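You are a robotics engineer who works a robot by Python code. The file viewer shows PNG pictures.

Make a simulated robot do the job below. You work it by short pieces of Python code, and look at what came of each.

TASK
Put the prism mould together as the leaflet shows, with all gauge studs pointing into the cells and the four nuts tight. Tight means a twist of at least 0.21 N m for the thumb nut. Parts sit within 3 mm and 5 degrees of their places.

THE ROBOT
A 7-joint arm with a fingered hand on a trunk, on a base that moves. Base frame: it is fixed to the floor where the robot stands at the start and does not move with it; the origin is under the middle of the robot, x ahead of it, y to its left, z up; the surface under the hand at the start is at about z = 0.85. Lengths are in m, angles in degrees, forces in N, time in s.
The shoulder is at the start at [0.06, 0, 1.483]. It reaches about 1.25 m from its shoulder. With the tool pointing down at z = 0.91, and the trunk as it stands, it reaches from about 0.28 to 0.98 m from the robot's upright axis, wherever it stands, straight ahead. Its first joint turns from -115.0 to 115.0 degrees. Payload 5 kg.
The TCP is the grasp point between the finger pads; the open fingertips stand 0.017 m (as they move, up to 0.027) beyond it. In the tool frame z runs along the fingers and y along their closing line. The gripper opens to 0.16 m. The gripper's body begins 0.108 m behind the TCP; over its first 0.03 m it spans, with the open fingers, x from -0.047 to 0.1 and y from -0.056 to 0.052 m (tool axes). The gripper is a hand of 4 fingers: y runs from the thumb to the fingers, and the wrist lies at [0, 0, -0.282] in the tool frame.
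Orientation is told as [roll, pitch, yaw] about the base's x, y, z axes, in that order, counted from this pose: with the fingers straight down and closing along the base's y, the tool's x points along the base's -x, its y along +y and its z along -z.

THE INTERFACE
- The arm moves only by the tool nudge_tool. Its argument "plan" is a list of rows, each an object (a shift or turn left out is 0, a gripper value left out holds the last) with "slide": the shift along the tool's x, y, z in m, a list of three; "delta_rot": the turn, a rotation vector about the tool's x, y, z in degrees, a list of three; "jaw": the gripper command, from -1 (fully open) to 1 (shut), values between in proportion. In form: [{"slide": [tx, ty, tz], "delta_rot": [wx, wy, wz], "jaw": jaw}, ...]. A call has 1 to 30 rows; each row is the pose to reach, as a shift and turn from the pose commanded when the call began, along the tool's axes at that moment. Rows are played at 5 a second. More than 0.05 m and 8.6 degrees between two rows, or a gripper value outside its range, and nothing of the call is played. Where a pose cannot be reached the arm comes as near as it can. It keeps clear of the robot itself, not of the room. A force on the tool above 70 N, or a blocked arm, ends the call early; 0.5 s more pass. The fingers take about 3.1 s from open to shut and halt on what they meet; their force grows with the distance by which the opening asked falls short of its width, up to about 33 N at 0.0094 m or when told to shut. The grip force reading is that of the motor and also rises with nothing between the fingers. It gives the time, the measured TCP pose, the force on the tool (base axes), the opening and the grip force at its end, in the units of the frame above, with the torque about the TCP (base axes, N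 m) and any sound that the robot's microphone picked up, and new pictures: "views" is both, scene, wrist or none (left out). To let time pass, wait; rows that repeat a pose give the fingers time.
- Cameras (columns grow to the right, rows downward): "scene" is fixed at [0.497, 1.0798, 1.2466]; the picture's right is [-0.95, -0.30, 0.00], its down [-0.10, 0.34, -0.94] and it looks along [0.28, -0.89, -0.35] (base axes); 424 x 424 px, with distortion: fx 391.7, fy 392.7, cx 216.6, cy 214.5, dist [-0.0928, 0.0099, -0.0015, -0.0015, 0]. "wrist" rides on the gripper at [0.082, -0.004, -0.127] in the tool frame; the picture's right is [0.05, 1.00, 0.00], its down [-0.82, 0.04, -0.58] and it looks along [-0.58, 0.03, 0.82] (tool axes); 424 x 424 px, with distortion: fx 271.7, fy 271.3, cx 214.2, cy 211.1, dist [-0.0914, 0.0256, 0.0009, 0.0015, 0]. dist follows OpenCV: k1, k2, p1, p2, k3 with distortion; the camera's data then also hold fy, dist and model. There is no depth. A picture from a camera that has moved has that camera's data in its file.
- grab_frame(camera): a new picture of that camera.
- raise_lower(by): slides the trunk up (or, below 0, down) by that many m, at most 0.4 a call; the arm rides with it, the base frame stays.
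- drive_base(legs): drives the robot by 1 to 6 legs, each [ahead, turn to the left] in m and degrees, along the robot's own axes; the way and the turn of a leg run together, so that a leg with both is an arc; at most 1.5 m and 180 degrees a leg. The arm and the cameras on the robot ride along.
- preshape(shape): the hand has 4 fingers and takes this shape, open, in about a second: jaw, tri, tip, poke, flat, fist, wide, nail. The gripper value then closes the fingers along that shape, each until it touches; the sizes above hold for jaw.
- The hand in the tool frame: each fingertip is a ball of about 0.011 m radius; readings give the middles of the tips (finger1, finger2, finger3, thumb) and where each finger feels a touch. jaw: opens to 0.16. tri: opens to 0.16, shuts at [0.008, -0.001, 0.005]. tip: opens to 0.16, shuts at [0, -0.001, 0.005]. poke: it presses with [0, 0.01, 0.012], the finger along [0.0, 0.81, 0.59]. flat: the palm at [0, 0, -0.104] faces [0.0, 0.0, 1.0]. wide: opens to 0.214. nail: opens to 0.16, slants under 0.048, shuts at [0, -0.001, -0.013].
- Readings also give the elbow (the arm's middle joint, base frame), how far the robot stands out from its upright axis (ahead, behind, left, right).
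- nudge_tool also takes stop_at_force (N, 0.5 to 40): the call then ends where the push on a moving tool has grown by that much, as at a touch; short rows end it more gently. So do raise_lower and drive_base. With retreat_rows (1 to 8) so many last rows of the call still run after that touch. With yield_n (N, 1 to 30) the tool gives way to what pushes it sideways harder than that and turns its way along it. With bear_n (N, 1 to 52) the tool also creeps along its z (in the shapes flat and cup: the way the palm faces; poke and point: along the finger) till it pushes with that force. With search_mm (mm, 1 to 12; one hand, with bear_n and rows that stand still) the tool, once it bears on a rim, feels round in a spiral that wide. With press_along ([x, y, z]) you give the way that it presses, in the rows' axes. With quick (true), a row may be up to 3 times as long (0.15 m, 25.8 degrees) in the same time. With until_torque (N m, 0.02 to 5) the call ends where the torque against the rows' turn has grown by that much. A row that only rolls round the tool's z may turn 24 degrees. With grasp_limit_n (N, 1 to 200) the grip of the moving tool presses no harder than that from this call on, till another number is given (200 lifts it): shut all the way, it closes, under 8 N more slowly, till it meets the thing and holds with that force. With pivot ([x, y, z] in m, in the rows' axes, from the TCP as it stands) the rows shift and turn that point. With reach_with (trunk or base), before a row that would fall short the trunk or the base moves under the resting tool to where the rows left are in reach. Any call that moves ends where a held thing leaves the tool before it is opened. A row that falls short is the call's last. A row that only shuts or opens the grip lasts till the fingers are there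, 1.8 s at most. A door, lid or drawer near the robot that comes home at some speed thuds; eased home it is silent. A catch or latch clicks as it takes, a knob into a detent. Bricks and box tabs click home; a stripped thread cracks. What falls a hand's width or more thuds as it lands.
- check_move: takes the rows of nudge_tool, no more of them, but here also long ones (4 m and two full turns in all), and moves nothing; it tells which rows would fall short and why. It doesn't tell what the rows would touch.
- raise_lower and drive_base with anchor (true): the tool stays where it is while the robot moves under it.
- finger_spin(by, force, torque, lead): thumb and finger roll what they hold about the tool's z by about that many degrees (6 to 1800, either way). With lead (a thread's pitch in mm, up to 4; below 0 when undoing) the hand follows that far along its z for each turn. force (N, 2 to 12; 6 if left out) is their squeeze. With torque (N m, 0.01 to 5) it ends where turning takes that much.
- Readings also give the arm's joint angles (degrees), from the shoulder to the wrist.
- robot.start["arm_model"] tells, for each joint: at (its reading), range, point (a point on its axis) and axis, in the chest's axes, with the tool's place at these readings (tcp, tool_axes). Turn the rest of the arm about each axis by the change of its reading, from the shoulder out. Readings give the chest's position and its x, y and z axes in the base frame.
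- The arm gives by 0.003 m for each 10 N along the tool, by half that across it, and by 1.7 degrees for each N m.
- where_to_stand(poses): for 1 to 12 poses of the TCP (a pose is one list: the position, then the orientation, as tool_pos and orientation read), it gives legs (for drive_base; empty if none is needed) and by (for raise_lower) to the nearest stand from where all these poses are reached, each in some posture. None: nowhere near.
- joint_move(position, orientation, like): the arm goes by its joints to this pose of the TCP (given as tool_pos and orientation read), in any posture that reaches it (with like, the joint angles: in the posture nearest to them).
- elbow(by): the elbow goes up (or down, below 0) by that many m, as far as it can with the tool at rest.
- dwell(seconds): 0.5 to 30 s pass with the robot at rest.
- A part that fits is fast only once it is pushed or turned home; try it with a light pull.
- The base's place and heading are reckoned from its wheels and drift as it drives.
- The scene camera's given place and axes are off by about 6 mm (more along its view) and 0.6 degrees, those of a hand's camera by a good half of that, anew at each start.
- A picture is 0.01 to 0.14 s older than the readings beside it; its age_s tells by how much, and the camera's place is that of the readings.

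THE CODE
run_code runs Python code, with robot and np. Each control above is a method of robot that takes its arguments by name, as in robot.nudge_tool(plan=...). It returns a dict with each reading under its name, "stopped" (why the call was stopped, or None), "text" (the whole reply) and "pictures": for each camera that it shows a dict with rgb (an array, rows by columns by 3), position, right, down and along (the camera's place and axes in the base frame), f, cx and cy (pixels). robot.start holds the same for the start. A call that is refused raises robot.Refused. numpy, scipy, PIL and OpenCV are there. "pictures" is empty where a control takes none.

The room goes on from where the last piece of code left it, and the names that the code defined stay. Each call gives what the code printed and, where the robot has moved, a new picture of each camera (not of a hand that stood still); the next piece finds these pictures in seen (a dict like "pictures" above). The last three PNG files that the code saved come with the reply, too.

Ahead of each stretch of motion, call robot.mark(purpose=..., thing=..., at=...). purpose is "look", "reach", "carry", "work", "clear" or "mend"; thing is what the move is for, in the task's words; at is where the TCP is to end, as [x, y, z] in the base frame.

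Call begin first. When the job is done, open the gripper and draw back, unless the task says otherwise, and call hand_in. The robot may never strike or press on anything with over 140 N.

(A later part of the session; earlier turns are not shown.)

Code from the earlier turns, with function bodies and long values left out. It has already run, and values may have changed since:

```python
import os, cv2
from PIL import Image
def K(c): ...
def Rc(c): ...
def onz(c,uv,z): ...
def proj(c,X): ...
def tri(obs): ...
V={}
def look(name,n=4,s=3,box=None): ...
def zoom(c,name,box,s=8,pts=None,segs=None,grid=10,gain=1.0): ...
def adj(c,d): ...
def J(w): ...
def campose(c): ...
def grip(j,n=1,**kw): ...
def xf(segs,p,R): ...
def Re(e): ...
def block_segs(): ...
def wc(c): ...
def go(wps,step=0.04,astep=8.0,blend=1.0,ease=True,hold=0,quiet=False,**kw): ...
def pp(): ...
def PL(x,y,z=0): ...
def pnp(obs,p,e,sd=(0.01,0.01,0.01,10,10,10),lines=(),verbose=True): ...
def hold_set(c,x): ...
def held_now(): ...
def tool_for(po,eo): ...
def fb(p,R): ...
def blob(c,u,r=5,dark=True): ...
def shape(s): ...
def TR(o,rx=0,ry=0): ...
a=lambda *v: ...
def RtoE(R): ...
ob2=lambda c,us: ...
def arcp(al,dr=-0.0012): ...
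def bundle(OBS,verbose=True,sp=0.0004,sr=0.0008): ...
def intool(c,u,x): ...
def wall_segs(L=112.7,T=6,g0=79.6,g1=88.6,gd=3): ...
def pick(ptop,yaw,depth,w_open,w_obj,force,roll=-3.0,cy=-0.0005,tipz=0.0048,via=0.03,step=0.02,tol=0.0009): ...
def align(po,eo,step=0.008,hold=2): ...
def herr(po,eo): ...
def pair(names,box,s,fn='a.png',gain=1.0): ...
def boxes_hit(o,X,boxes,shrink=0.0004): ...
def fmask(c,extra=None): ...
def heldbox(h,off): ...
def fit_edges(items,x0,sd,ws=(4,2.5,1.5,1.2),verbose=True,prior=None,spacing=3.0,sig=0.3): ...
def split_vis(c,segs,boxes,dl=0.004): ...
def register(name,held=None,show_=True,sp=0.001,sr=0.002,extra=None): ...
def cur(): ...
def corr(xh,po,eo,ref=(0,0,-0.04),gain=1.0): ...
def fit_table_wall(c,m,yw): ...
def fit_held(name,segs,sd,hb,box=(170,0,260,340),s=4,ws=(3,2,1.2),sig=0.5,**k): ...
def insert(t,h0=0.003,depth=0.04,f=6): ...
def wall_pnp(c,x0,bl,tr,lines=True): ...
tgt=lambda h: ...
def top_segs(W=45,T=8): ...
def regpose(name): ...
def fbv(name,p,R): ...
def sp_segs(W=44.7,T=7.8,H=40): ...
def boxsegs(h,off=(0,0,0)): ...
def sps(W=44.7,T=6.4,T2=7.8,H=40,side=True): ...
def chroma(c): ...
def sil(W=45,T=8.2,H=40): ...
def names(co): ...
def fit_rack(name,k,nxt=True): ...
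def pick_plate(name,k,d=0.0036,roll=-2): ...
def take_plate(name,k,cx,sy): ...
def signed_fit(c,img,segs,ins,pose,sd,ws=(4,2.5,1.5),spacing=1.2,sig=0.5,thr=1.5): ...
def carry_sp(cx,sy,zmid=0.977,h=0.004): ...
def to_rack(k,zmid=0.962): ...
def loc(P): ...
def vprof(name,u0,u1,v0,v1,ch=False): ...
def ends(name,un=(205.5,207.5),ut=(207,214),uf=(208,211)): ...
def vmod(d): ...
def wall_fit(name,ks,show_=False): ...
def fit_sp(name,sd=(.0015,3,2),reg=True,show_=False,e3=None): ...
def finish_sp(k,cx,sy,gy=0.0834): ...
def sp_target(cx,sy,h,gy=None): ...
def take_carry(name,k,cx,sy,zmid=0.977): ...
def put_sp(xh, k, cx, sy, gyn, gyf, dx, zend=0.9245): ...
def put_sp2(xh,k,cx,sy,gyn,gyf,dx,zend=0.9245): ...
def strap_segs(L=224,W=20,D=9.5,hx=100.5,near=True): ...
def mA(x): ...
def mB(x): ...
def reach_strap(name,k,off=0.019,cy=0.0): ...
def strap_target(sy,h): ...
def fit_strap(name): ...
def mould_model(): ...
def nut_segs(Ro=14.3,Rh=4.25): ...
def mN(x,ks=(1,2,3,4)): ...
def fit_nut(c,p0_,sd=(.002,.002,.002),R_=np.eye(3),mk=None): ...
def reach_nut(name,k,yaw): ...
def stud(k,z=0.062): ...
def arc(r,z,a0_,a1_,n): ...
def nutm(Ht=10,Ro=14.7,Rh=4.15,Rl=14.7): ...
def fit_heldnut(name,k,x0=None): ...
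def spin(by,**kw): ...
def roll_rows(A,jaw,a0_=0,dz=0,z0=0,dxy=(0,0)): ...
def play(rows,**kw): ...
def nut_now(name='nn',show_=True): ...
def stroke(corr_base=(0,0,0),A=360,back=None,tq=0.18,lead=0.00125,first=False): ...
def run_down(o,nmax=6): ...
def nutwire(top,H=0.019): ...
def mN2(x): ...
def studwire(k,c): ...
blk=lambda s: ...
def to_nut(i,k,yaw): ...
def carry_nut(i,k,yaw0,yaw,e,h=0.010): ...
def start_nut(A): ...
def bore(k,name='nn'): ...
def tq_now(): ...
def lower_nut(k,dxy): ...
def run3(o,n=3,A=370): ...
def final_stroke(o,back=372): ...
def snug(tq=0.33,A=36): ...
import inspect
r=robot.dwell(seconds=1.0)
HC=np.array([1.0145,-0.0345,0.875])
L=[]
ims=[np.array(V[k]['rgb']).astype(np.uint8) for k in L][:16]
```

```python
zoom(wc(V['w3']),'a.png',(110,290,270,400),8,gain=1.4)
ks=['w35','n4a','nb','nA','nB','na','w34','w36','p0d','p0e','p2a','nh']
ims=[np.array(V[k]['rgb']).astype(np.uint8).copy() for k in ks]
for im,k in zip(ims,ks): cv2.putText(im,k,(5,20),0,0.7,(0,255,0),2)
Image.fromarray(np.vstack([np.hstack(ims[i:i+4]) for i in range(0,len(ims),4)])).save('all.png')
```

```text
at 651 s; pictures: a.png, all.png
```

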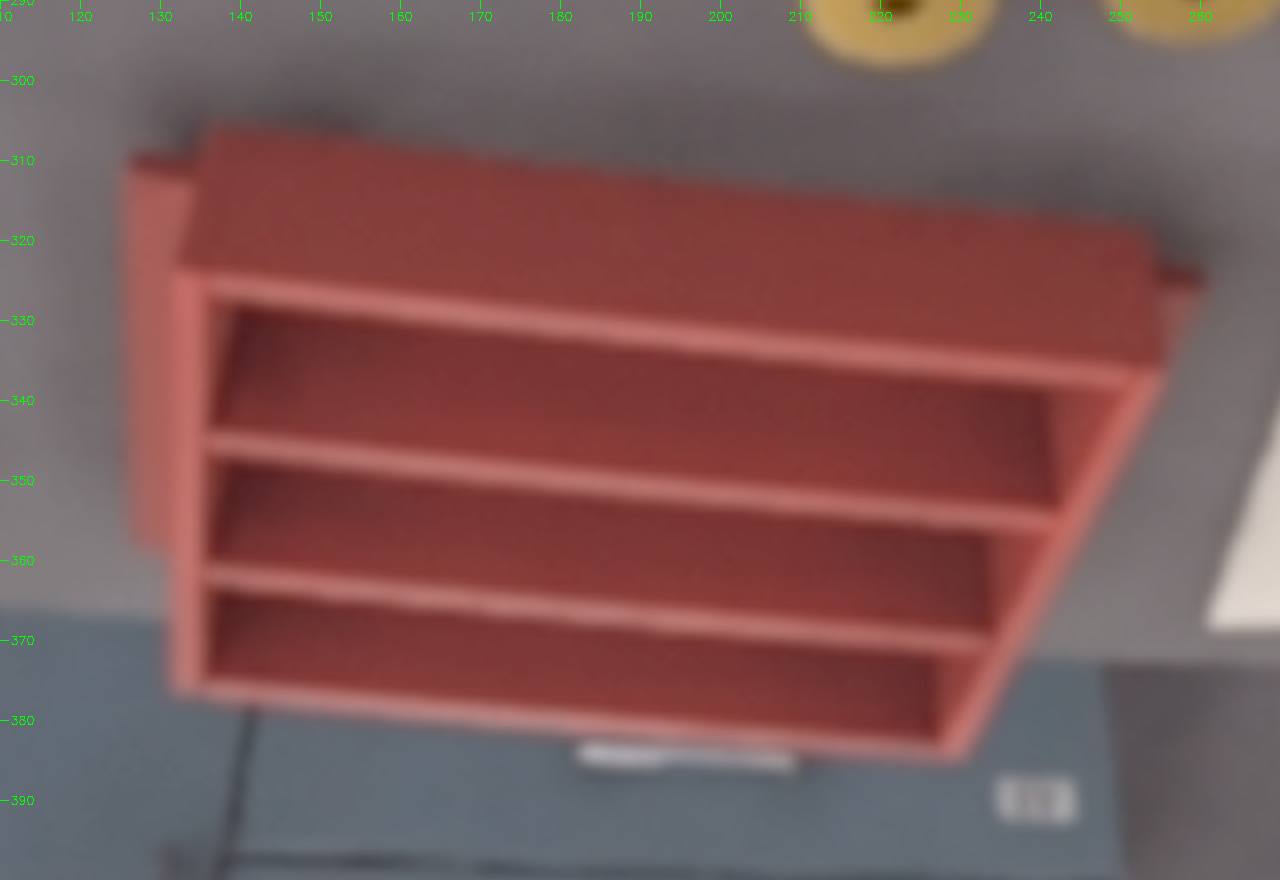

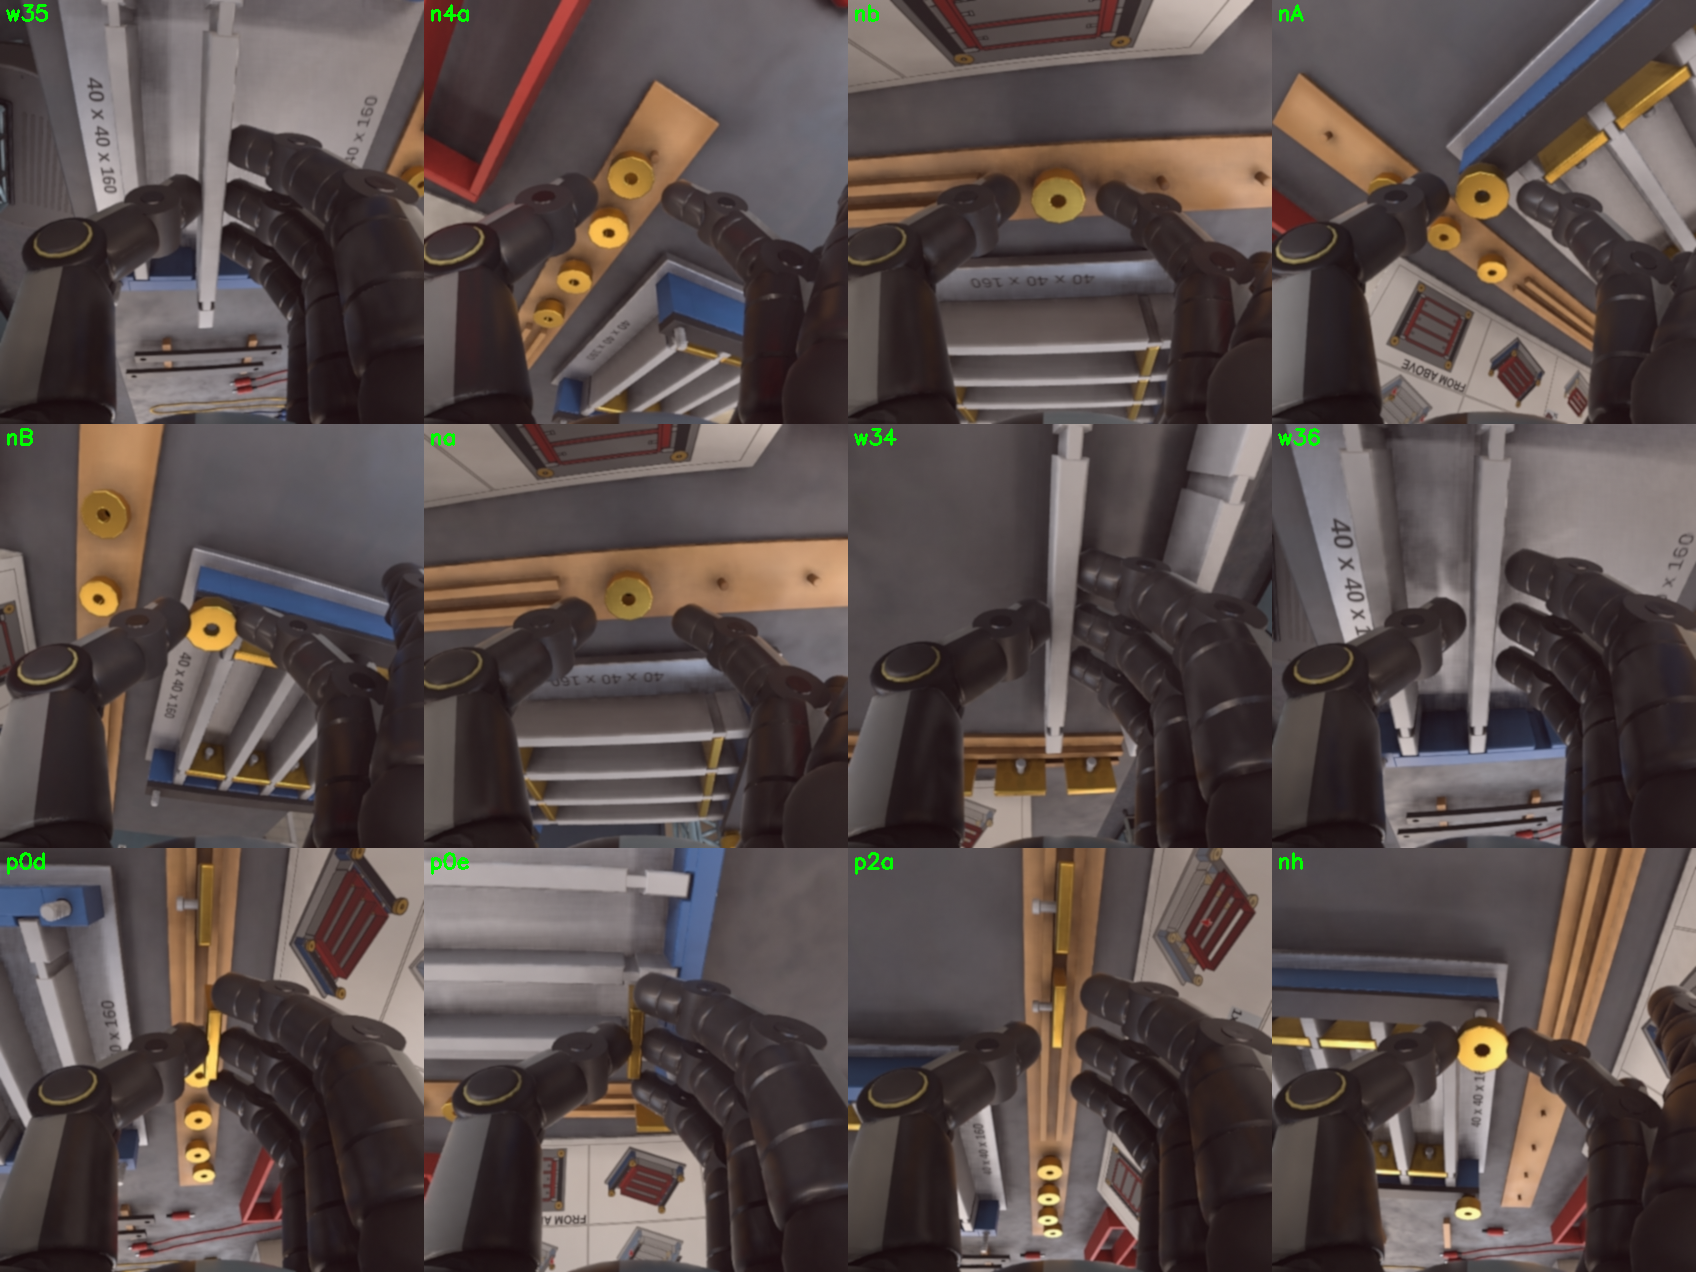

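```python
def rect(k,quad,size=(700,700),gain=1.2):
    c=V[k]; img=np.array(c['rgb']).astype(np.uint8)
    q=cv2.undistortPoints(np.float32(quad).reshape(-1,1,2),K(c),np.array(c['dist'],float)).reshape(-1,2)
    W_,H_=size; m=100
    Hh=cv2.getPerspectiveTransform(np.float32([[m,m],[W_-m,m],[W_-m,H_-m],[m,H_-m]]),np.float32(q))
    g=np.stack(np.meshgrid(np.arange(W_),np.arange(H_)),-1).reshape(-1,1,2).astype(np.float32)
    n=cv2.perspectiveTransform(g,Hh).reshape(-1,2)
    p,_=cv2.projectPoints(np.c_[n,np.ones(len(n))].astype(float),np.zeros(3),np.zeros(3),K(c),np.array(c['dist'],float))
    p=p.reshape(H_,W_,2).astype(np.float32)
    o_=cv2.remap(img,p[...,0],p[...,1],cv2.INTER_CUBIC)
    return np.clip(255*(o_/255.)**(1/gain),0,255).astype(np.uint8)
zoom(V['nA'],'a.png',(100,270,330,424),6,gain=1.2)
zoom(V['nb'],'b.png',(40,0,340,90),5,gain=1.4)
zoom(V['p0d'],'c.png',(280,0,424,160),7,gain=1.3)
```

```text
at 651 s; pictures: a.png, b.png, c.png
```

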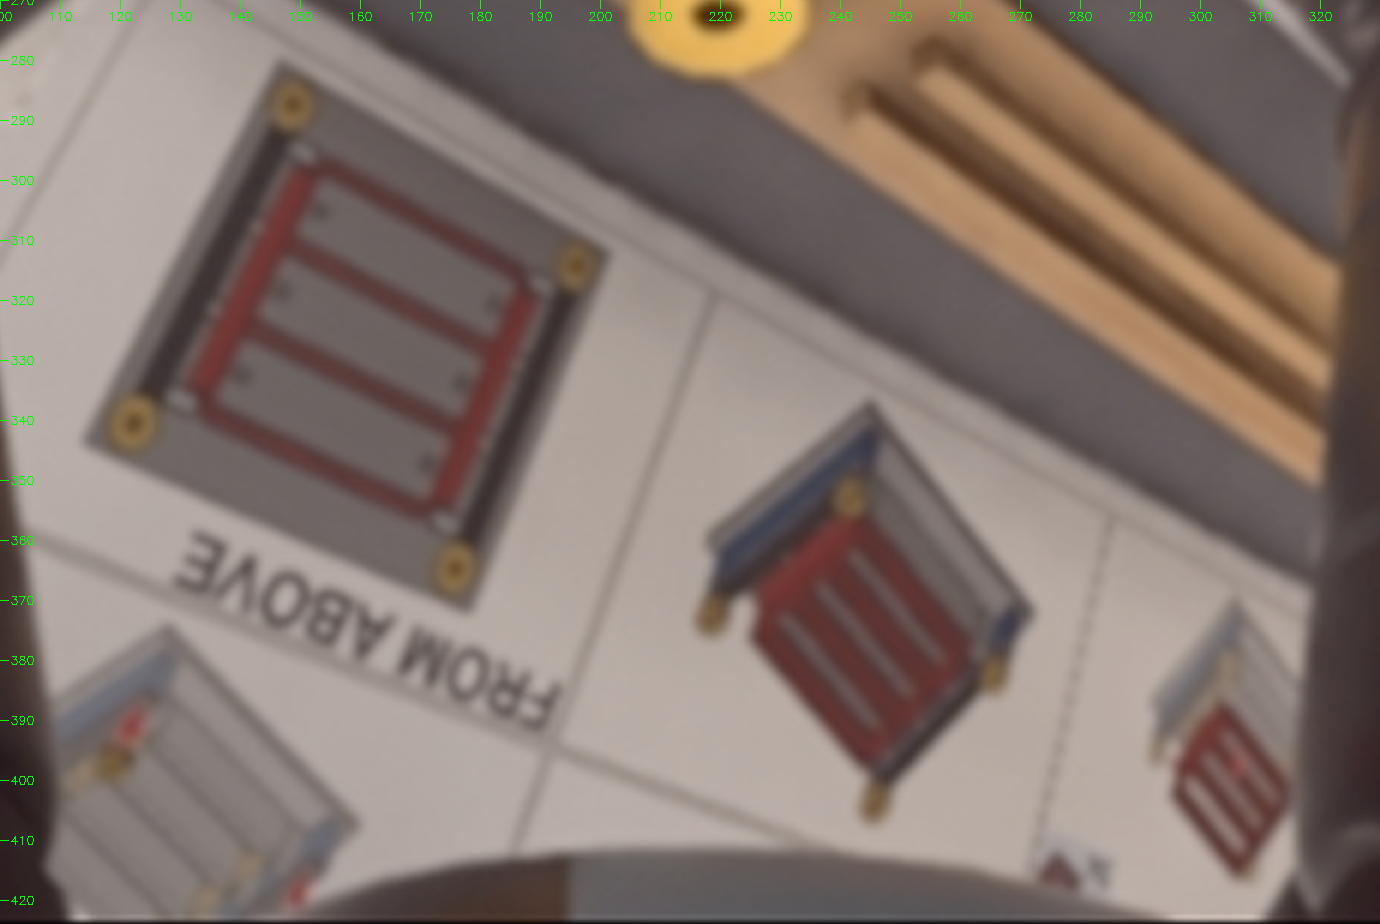

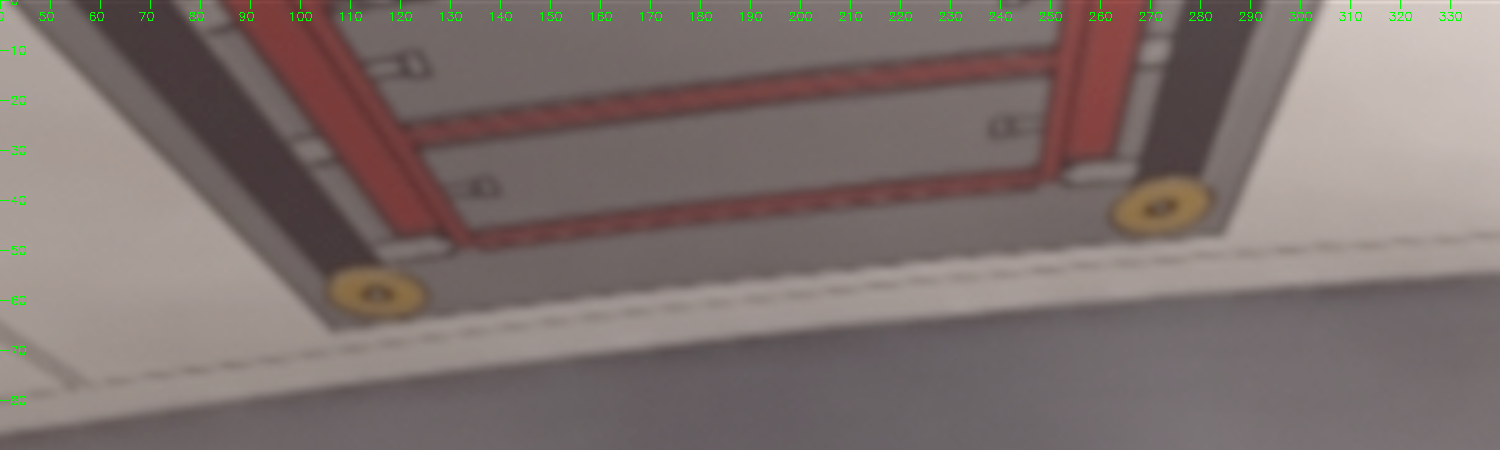

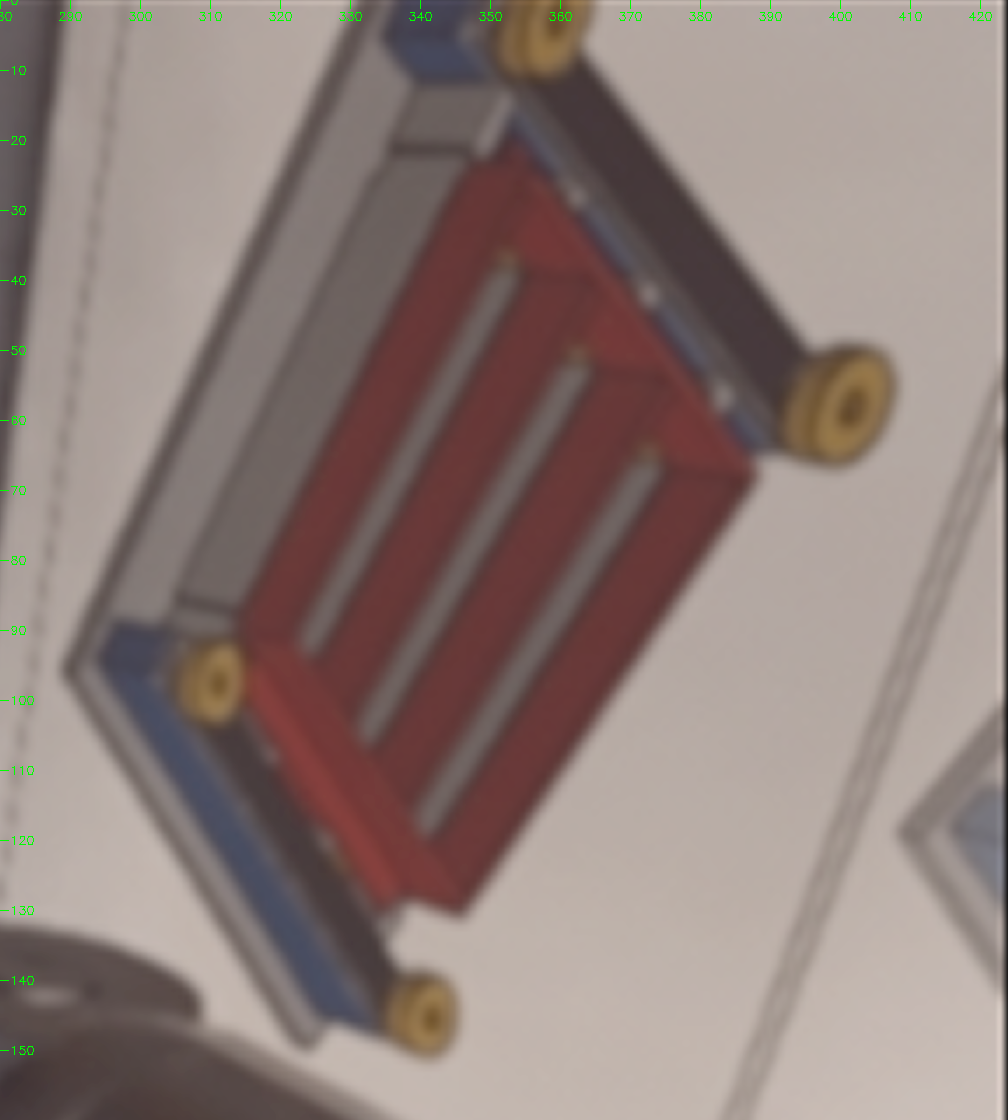

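```python
quad=[(148.7,287.3),(195.8,314.1),(175.7,364.7),(122.2,340.5)]
s_=3.0; W_=int(237.2*s_+200); H_=int(200.8*s_+200)
im=np.ascontiguousarray(rect('nA',quad,(W_,H_)))
def Lp(y,x): return (int(round(W_/2+y*s_)),int(round(H_/2+x*s_)))
for y in (-102,-86,-80,80,86,102): cv2.line(im,Lp(y,-20),Lp(y,20),(0,255,255),1)
for x in (-81,-75,-29,-23,23,29,75,81): cv2.line(im,Lp(-20,x),Lp(20,x),(0,255,255),1)
Image.fromarray(im).save('a.png')
ZT=0.8523
def hopper_segs(d):
    hx,hy,h,t,fw,fx,fh,px=d
    S=[];B=[]
    def box(c,hh): S.extend(boxsegs(np.array(hh),np.array(c))); B.append((np.array(c),np.array(hh)))
    # outer shell
    S.extend(boxsegs(np.array([hx,hy,h/2]),np.array([0,0,h/2])))
    for (x0,x1) in ((-hx+t,-px-t/2),(-px+t/2,px-t/2),(px+t/2,hx-t)):
        S.extend(boxsegs(np.array([(x1-x0)/2,hy-t,h/2]),np.array([(x0+x1)/2,0,h/2])))
    for x in (-hx+t/2,-px,px,hx-t/2): B.append((np.array([x,0,h/2]),np.array([t/2,hy,h/2])))
    for sy in (-1,1):
        B.append((np.array([0,sy*(hy-t/2),h/2]),np.array([hx,t/2,h/2])))
        box([0,sy*(hy+fw/2),fh/2],[fx,fw/2,fh/2])
    return np.array(S),B
```

```text
at 651 s; pictures: a.png
```

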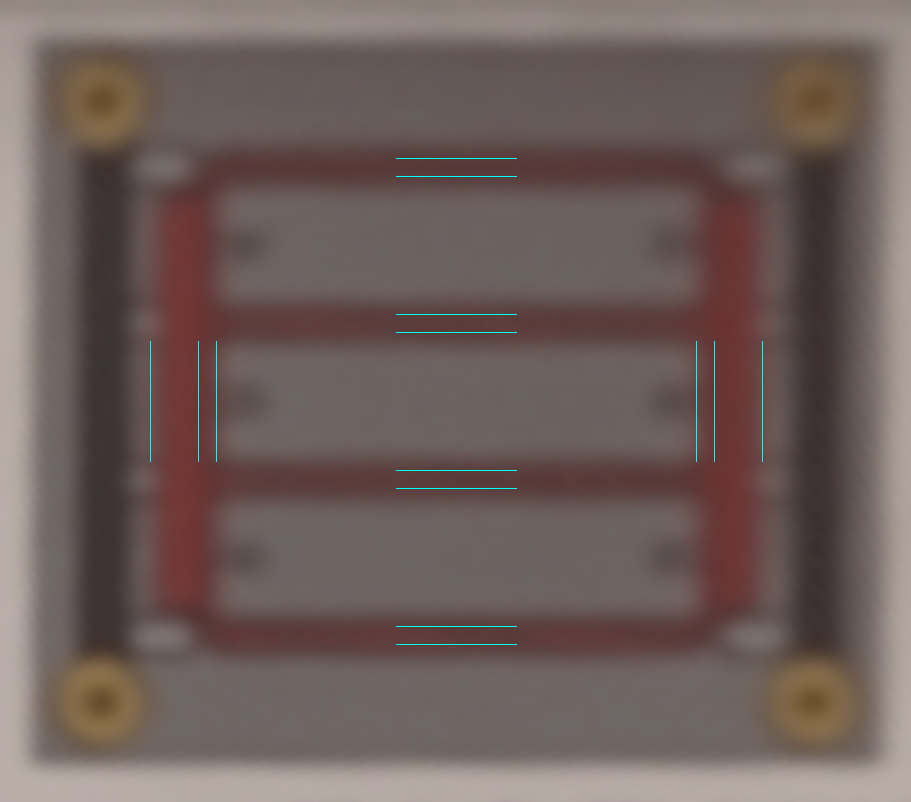

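```python
HD0=np.array([0.081,0.086,0.040,0.006,0.014,0.072,0.005,0.026])
def hop_world(d,p,R):
    S,B=hopper_segs(d); return xf(S,p,R),[(p+R@c,R,h-0.0002) for c,h in B]
def hop_vis(c,d,p,R,extra=()):
    """visible pieces as (index,t0,t1)"""
    S,B=hop_world(d,p,R); B=B+list(extra); out=[]
    for i,(A,Bb) in enumerate(S):
        n=max(1,int(np.linalg.norm(Bb-A)/0.004)); P=np.linspace(A,Bb,n+1)
        Y=(P-c['position'])@Rc(c).T; ok=(Y[:,2]>0.03)&(np.abs(Y[:,:2]).max(1)<0.92*Y[:,2])&~boxes_hit(c['position'],P,B)
        v=ok[1:]&ok[:-1]; k=0
        while k<n:
            if v[k]:
                j=k
                while j<n and v[j] and j-k<8: j+=1
                out.append((i,k/n,j/n)); k=j
            else: k+=1
    return np.array(out)
def hop_pieces(pi,d,p,R):
    S=xf(hopper_segs(d)[0],p,R)[pi[:,0].astype(int)]; D=S[:,1]-S[:,0]
    return np.stack([S[:,0]+pi[:,1:2]*D,S[:,0]+pi[:,2:3]*D],1)
hp=np.array([1.0145,-0.0345,ZT]); hy_=-9.0
c3=wc(V['w3']); c4=wc(V['n4a'])
for nm,c,box,s in (('a.png',c3,(110,290,270,400),8),('b.png',c4,(0,0,200,220),5)):
    pi=hop_vis(c,HD0,hp,Re([0,0,hy_])); zoom(c,nm,box,s,segs=hop_pieces(pi,HD0,hp,Re([0,0,hy_])),gain=1.4)
```

```text
at 651 s; pictures: a.png, b.png
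```

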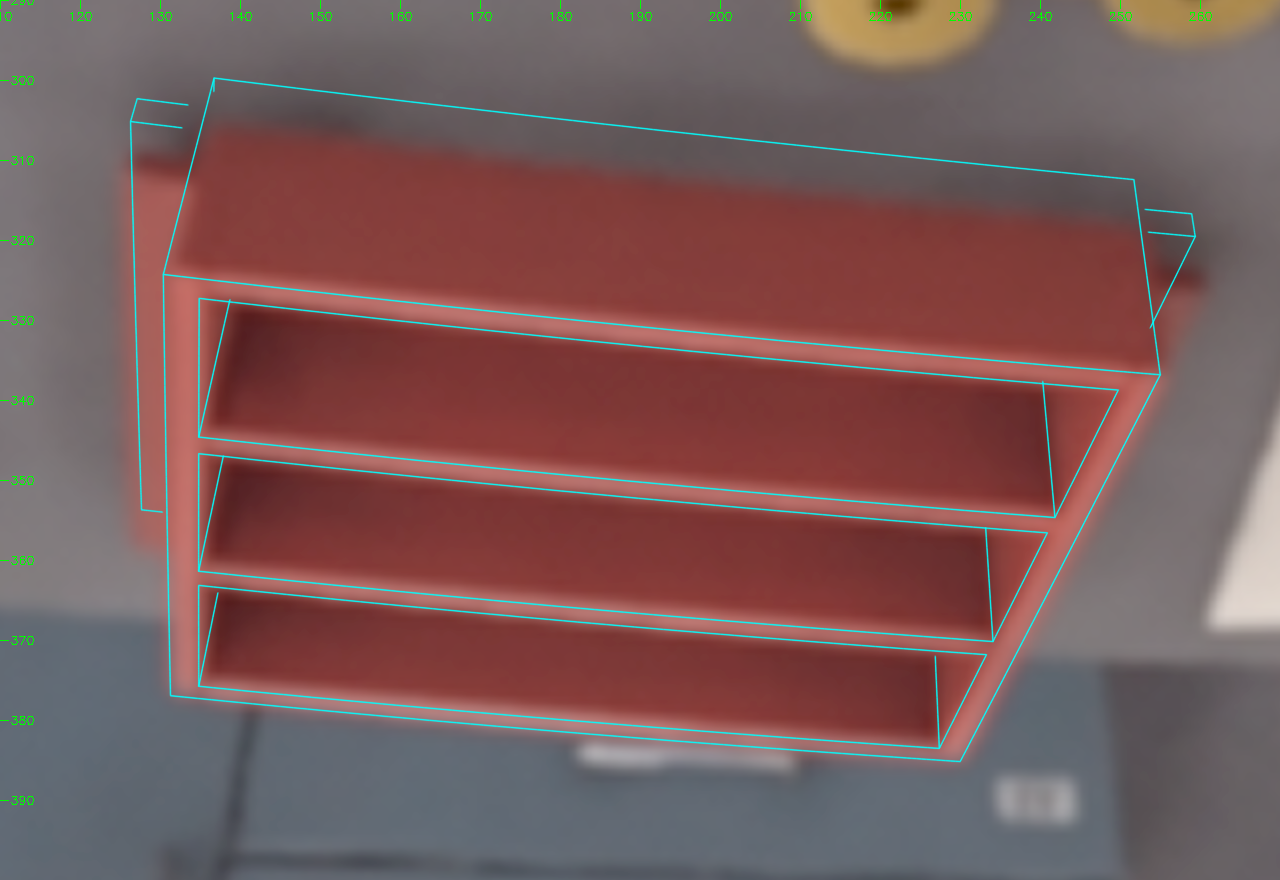

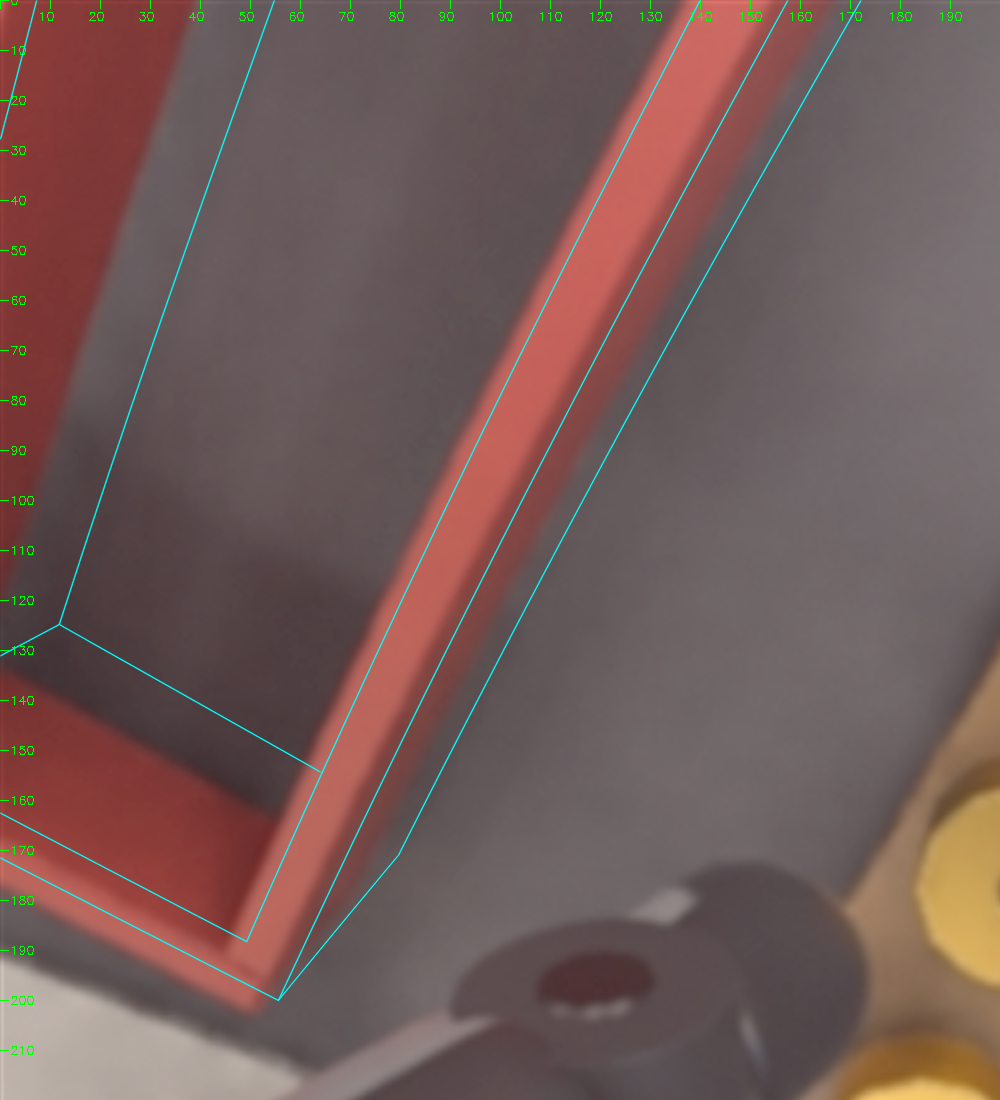

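```python
def fitviews(names,x0,sd,masks={},ws=(5,3,2,1.2)):
    items=[]
    nv=len(names); x0=np.r_[x0,np.zeros(3*nv)]; sd=np.r_[sd,np.full(3*nv,0.0012)]
    for j,k in enumerate(names):
        c=wc(V[k]); pi=hop_vis(c,x0[4:12],x0[:3],Re([0,0,x0[3]]))
        items.append(((lambda x,c=c,j=j:adj(c,np.r_[x[12+3*j:15+3*j],0,0,0])),(lambda x,pi=pi:hop_pieces(pi,x[4:12],x[:3],Re([0,0,x[3]]))),masks.get(k)))
    return fit_edges(items,x0,sd,ws=ws,spacing=2,sig=0.6)
def redmask(k):
    im=np.array(V[k]['rgb']).astype(float); m=((im[...,0]>1.45*im[...,1])&(im[...,0]>1.45*im[...,2])&(im[...,1]<1.35*im[...,2])).astype(np.uint8)
    return ~cv2.dilate(m,np.ones((7,7),np.uint8)).astype(bool)
names=['w1','w2','w3','w4','w5','n4a','p0a','p0b']
x0=np.r_[1.0155,-0.033,ZT+0.009,-9.0,0.081,0.086,0.030,0.006,0.014,0.072,0.004,0.026]
sd=np.r_[0.005,0.005,0.005,1.5,0.002,0.002,0.004,0.001,0.003,0.004,0.002,0.001]
np.set_printoptions(precision=4,suppress=True)
xh=fitviews(names,x0,sd,{k:redmask(k) for k in names})
for nm,k,box,s in (('a.png','w3',(110,290,270,400),8),('b.png','w4',(100,340,290,424),7)):
    j=names.index(k); c=adj(wc(V[k]),np.r_[xh[12+3*j:15+3*j],0,0,0])
    pi=hop_vis(c,xh[4:12],xh[:3],Re([0,0,xh[3]])); zoom(c,nm,box,s,segs=hop_pieces(pi,xh[4:12],xh[:3],Re([0,0,xh[3]])),gain=1.6)
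zoom(V['S'],'c.png',(145,165,215,215),16,gain=1.6)
```

```text
fit [ 1.0145 -0.0346  0.8629 -9.4397  0.0809  0.0862  0.0292  0.0061  0.0147  0.0648  0.0018  0.0251  0.0004  0.0002  0.0005  0.004   0.0005  0.0016
 -0.0012  0.0008  0.0004 -0.0008  0.0008 -0.0002 -0.0009 -0.0007  0.0001  0.0026 -0.0016 -0.0005 -0.0009 -0.0001 -0.0008  0.0001 -0.0001 -0.001 ] 
  sd [0.0007 0.0005 0.0006 0.0257 0.0002 0.0002 0.0001 0.     0.0002 0.0004 0.0003 0.0001 0.0007 0.0005 0.0008 0.0005 0.0005 0.0009 0.0005 0.0005 0.0006
 0.0005 0.0005 0.0005 0.0005 0.0005 0.0008 0.0005 0.0006 0.0005 0.0005 0.0006 0.0007 0.0005 0.0007 0.0007] n 3568 mad px 0.31
at 651 s; pictures: a.png, b.png, c.png
```

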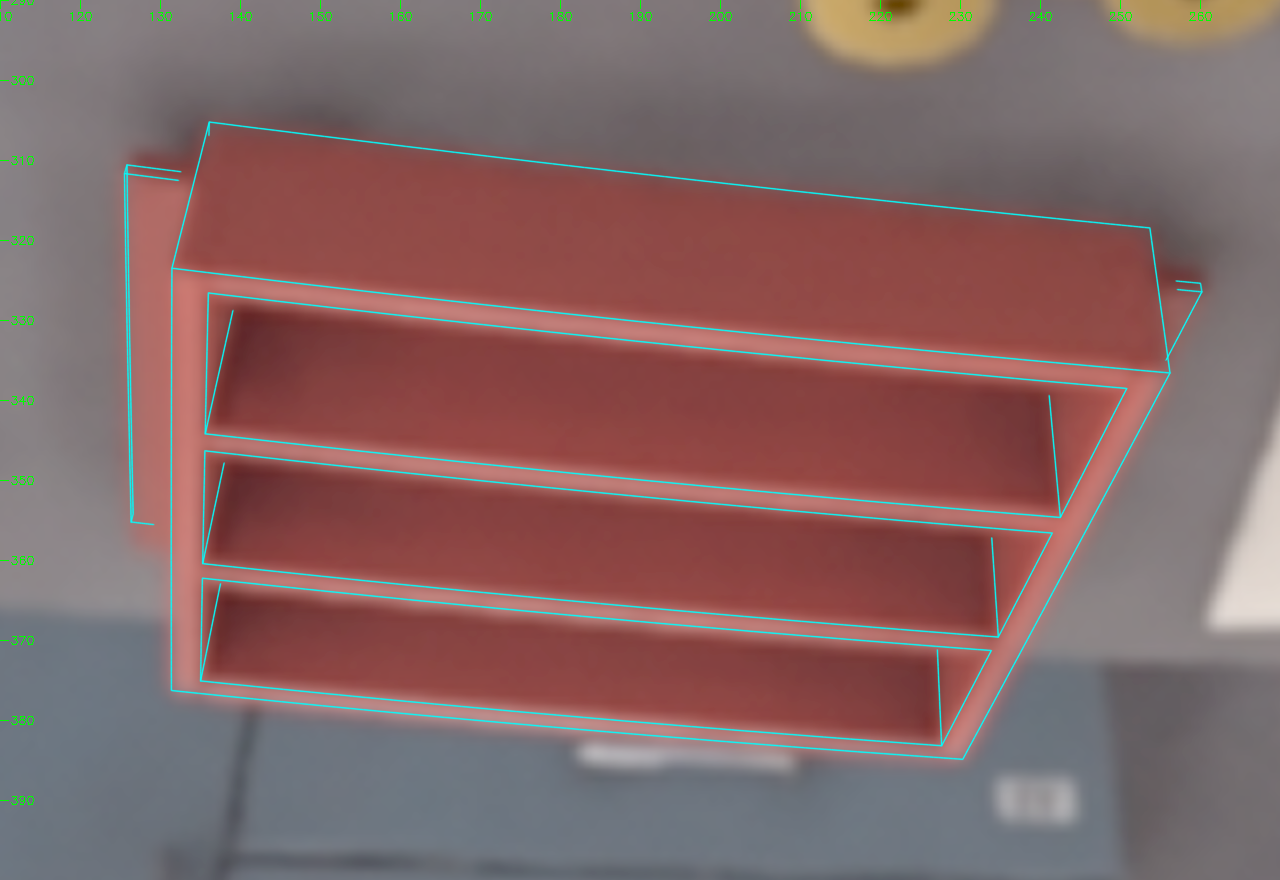

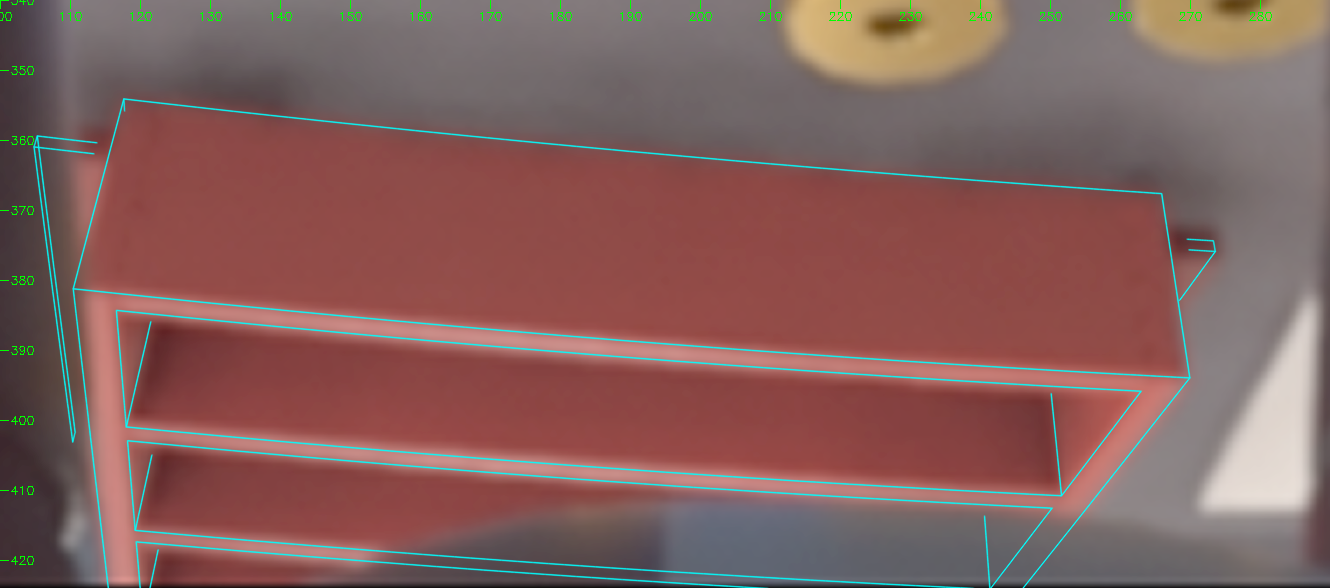

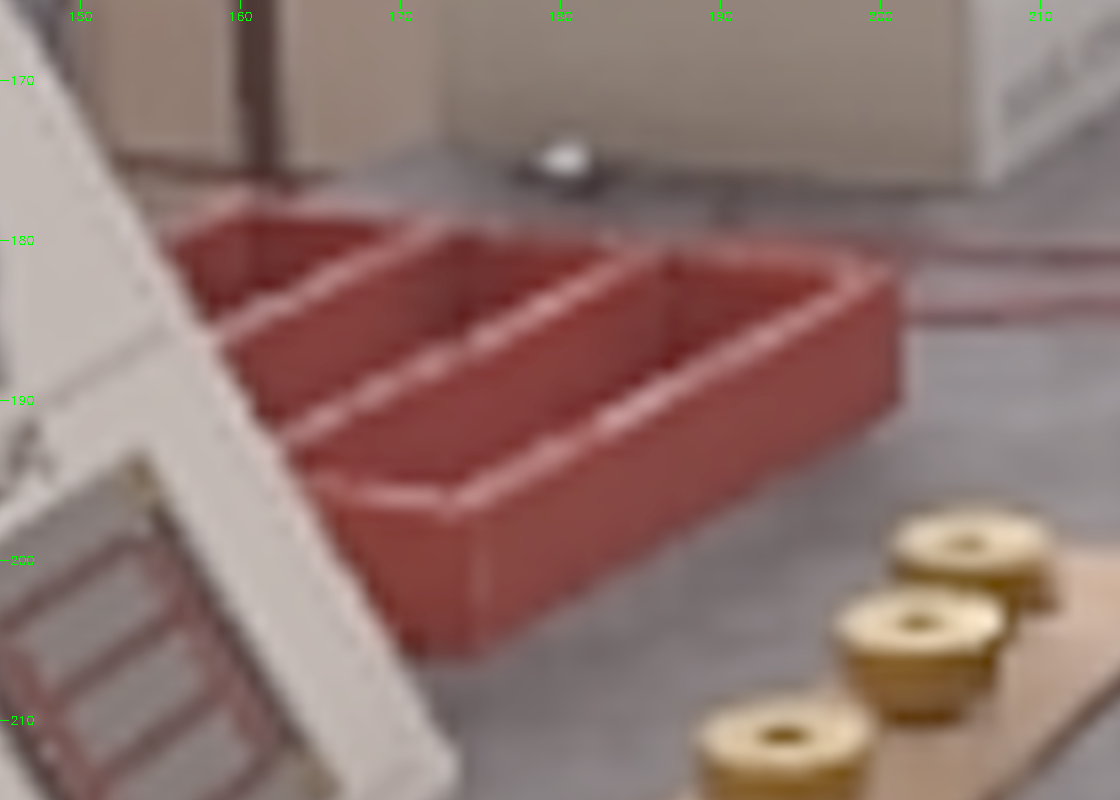

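```python
def crop(k,box,s,gain=1.8):
    zoom(V[k],'t.png',box,s,gain=gain); return np.array(Image.open('t.png'))
A_=[crop('w1',(235,275,345,355),7),crop('w2',(45,262,155,342),7)]
B_=[crop('p0a',(225,295,335,375),7),crop('p0b',(235,320,345,400),7)]
Image.fromarray(np.vstack([np.hstack(A_),np.hstack(B_)])).save('a.png')
zoom(V['p2a'],'b.png',(290,0,424,180),7,gain=1.3)
A_=[crop('w5',(90,295,200,375),7),crop('w7',(90,345,200,424+1),7)]
Image.fromarray(np.hstack(A_)).save('c.png')
```

```text
at 651 s; pictures: b.png, t.png, c.png
```

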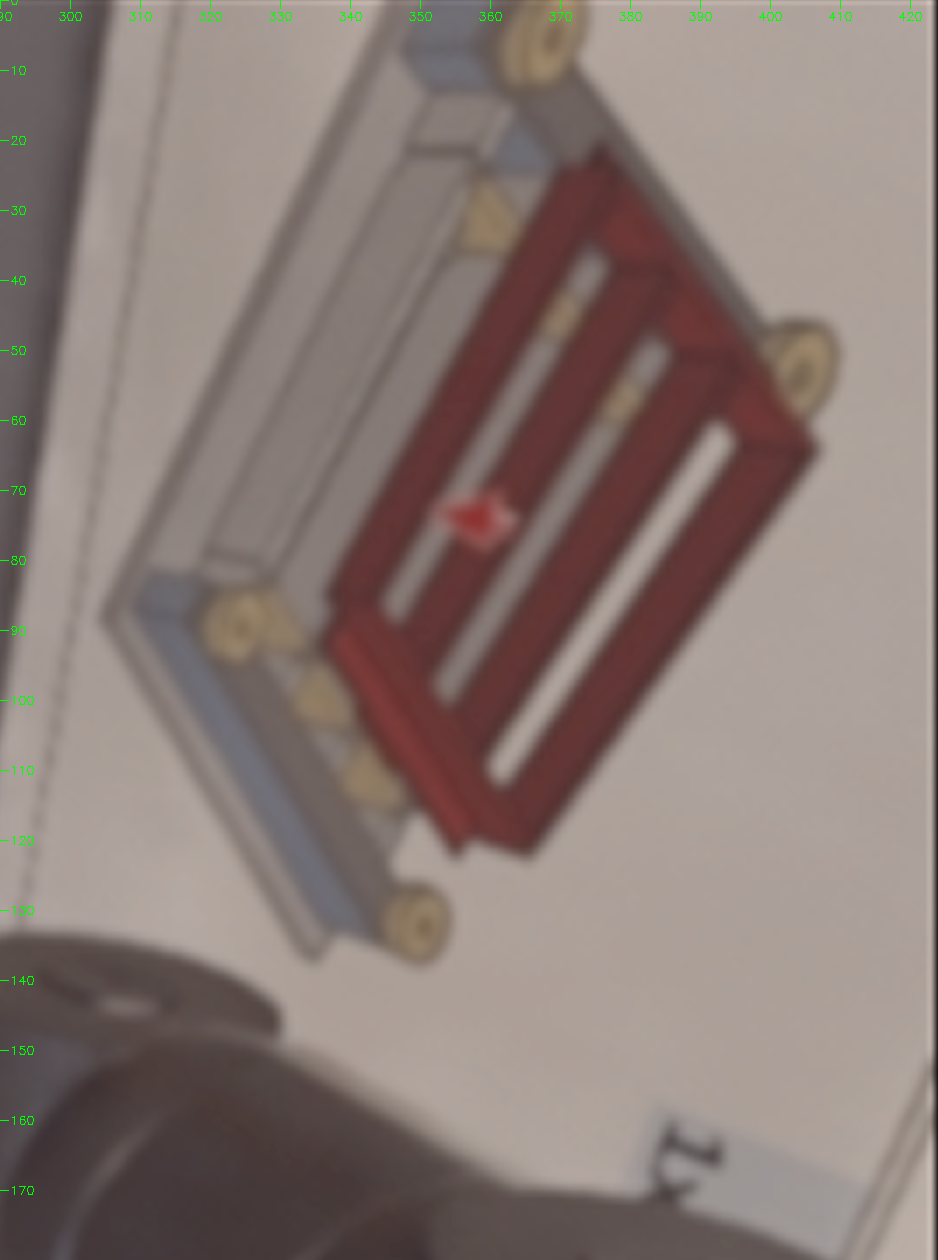

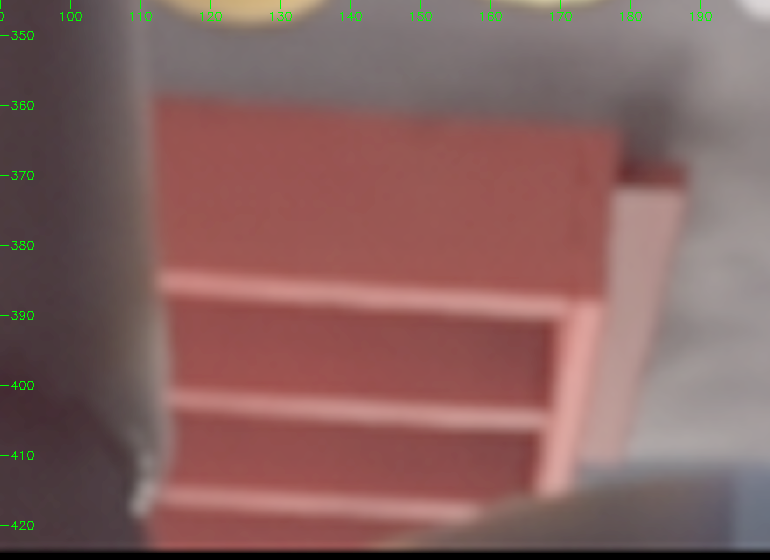

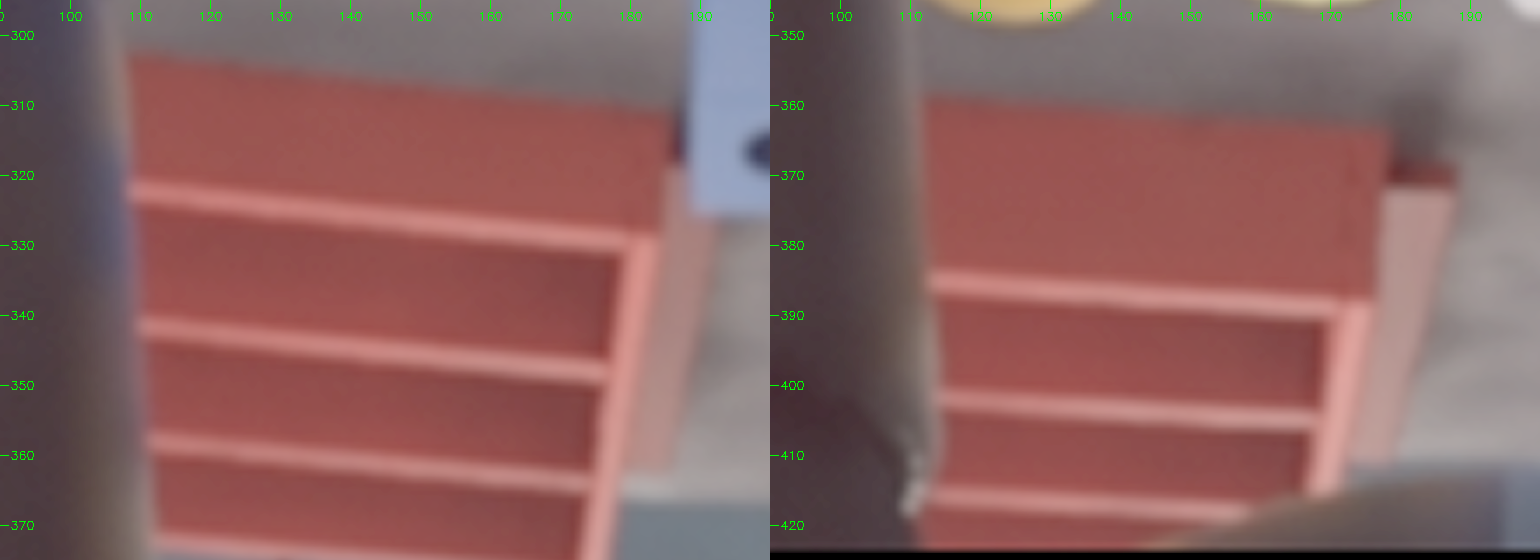

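View a.png

```text
The path a.png is not an absolute path, it should start with `/`. Maybe you meant /a.png?
```

```python
import os; print(os.getcwd())
A_=[crop('w1',(235,275,345,355),7),crop('w2',(45,262,155,342),7)]
B_=[crop('p0a',(225,295,335,375),7),crop('p0b',(235,320,345,400),7)]
im1=np.vstack([np.hstack(A_),np.hstack(B_)])
A_=[crop('p0d',(225,285,335,385),7),crop('p1a',(225,320,335,420),7)]
B_=[crop('nh',(255,320,365,420),7),crop('chk',(0,310,110,410),7)]
im2=np.vstack([np.hstack(A_),np.hstack(B_)])
os.remove('t.png'); Image.fromarray(im1).save('a.png'); Image.fromarray(im2).save('b.png')
```

```text
/workdir/runs/start0
at 651 s; pictures: a.png, b.png
```

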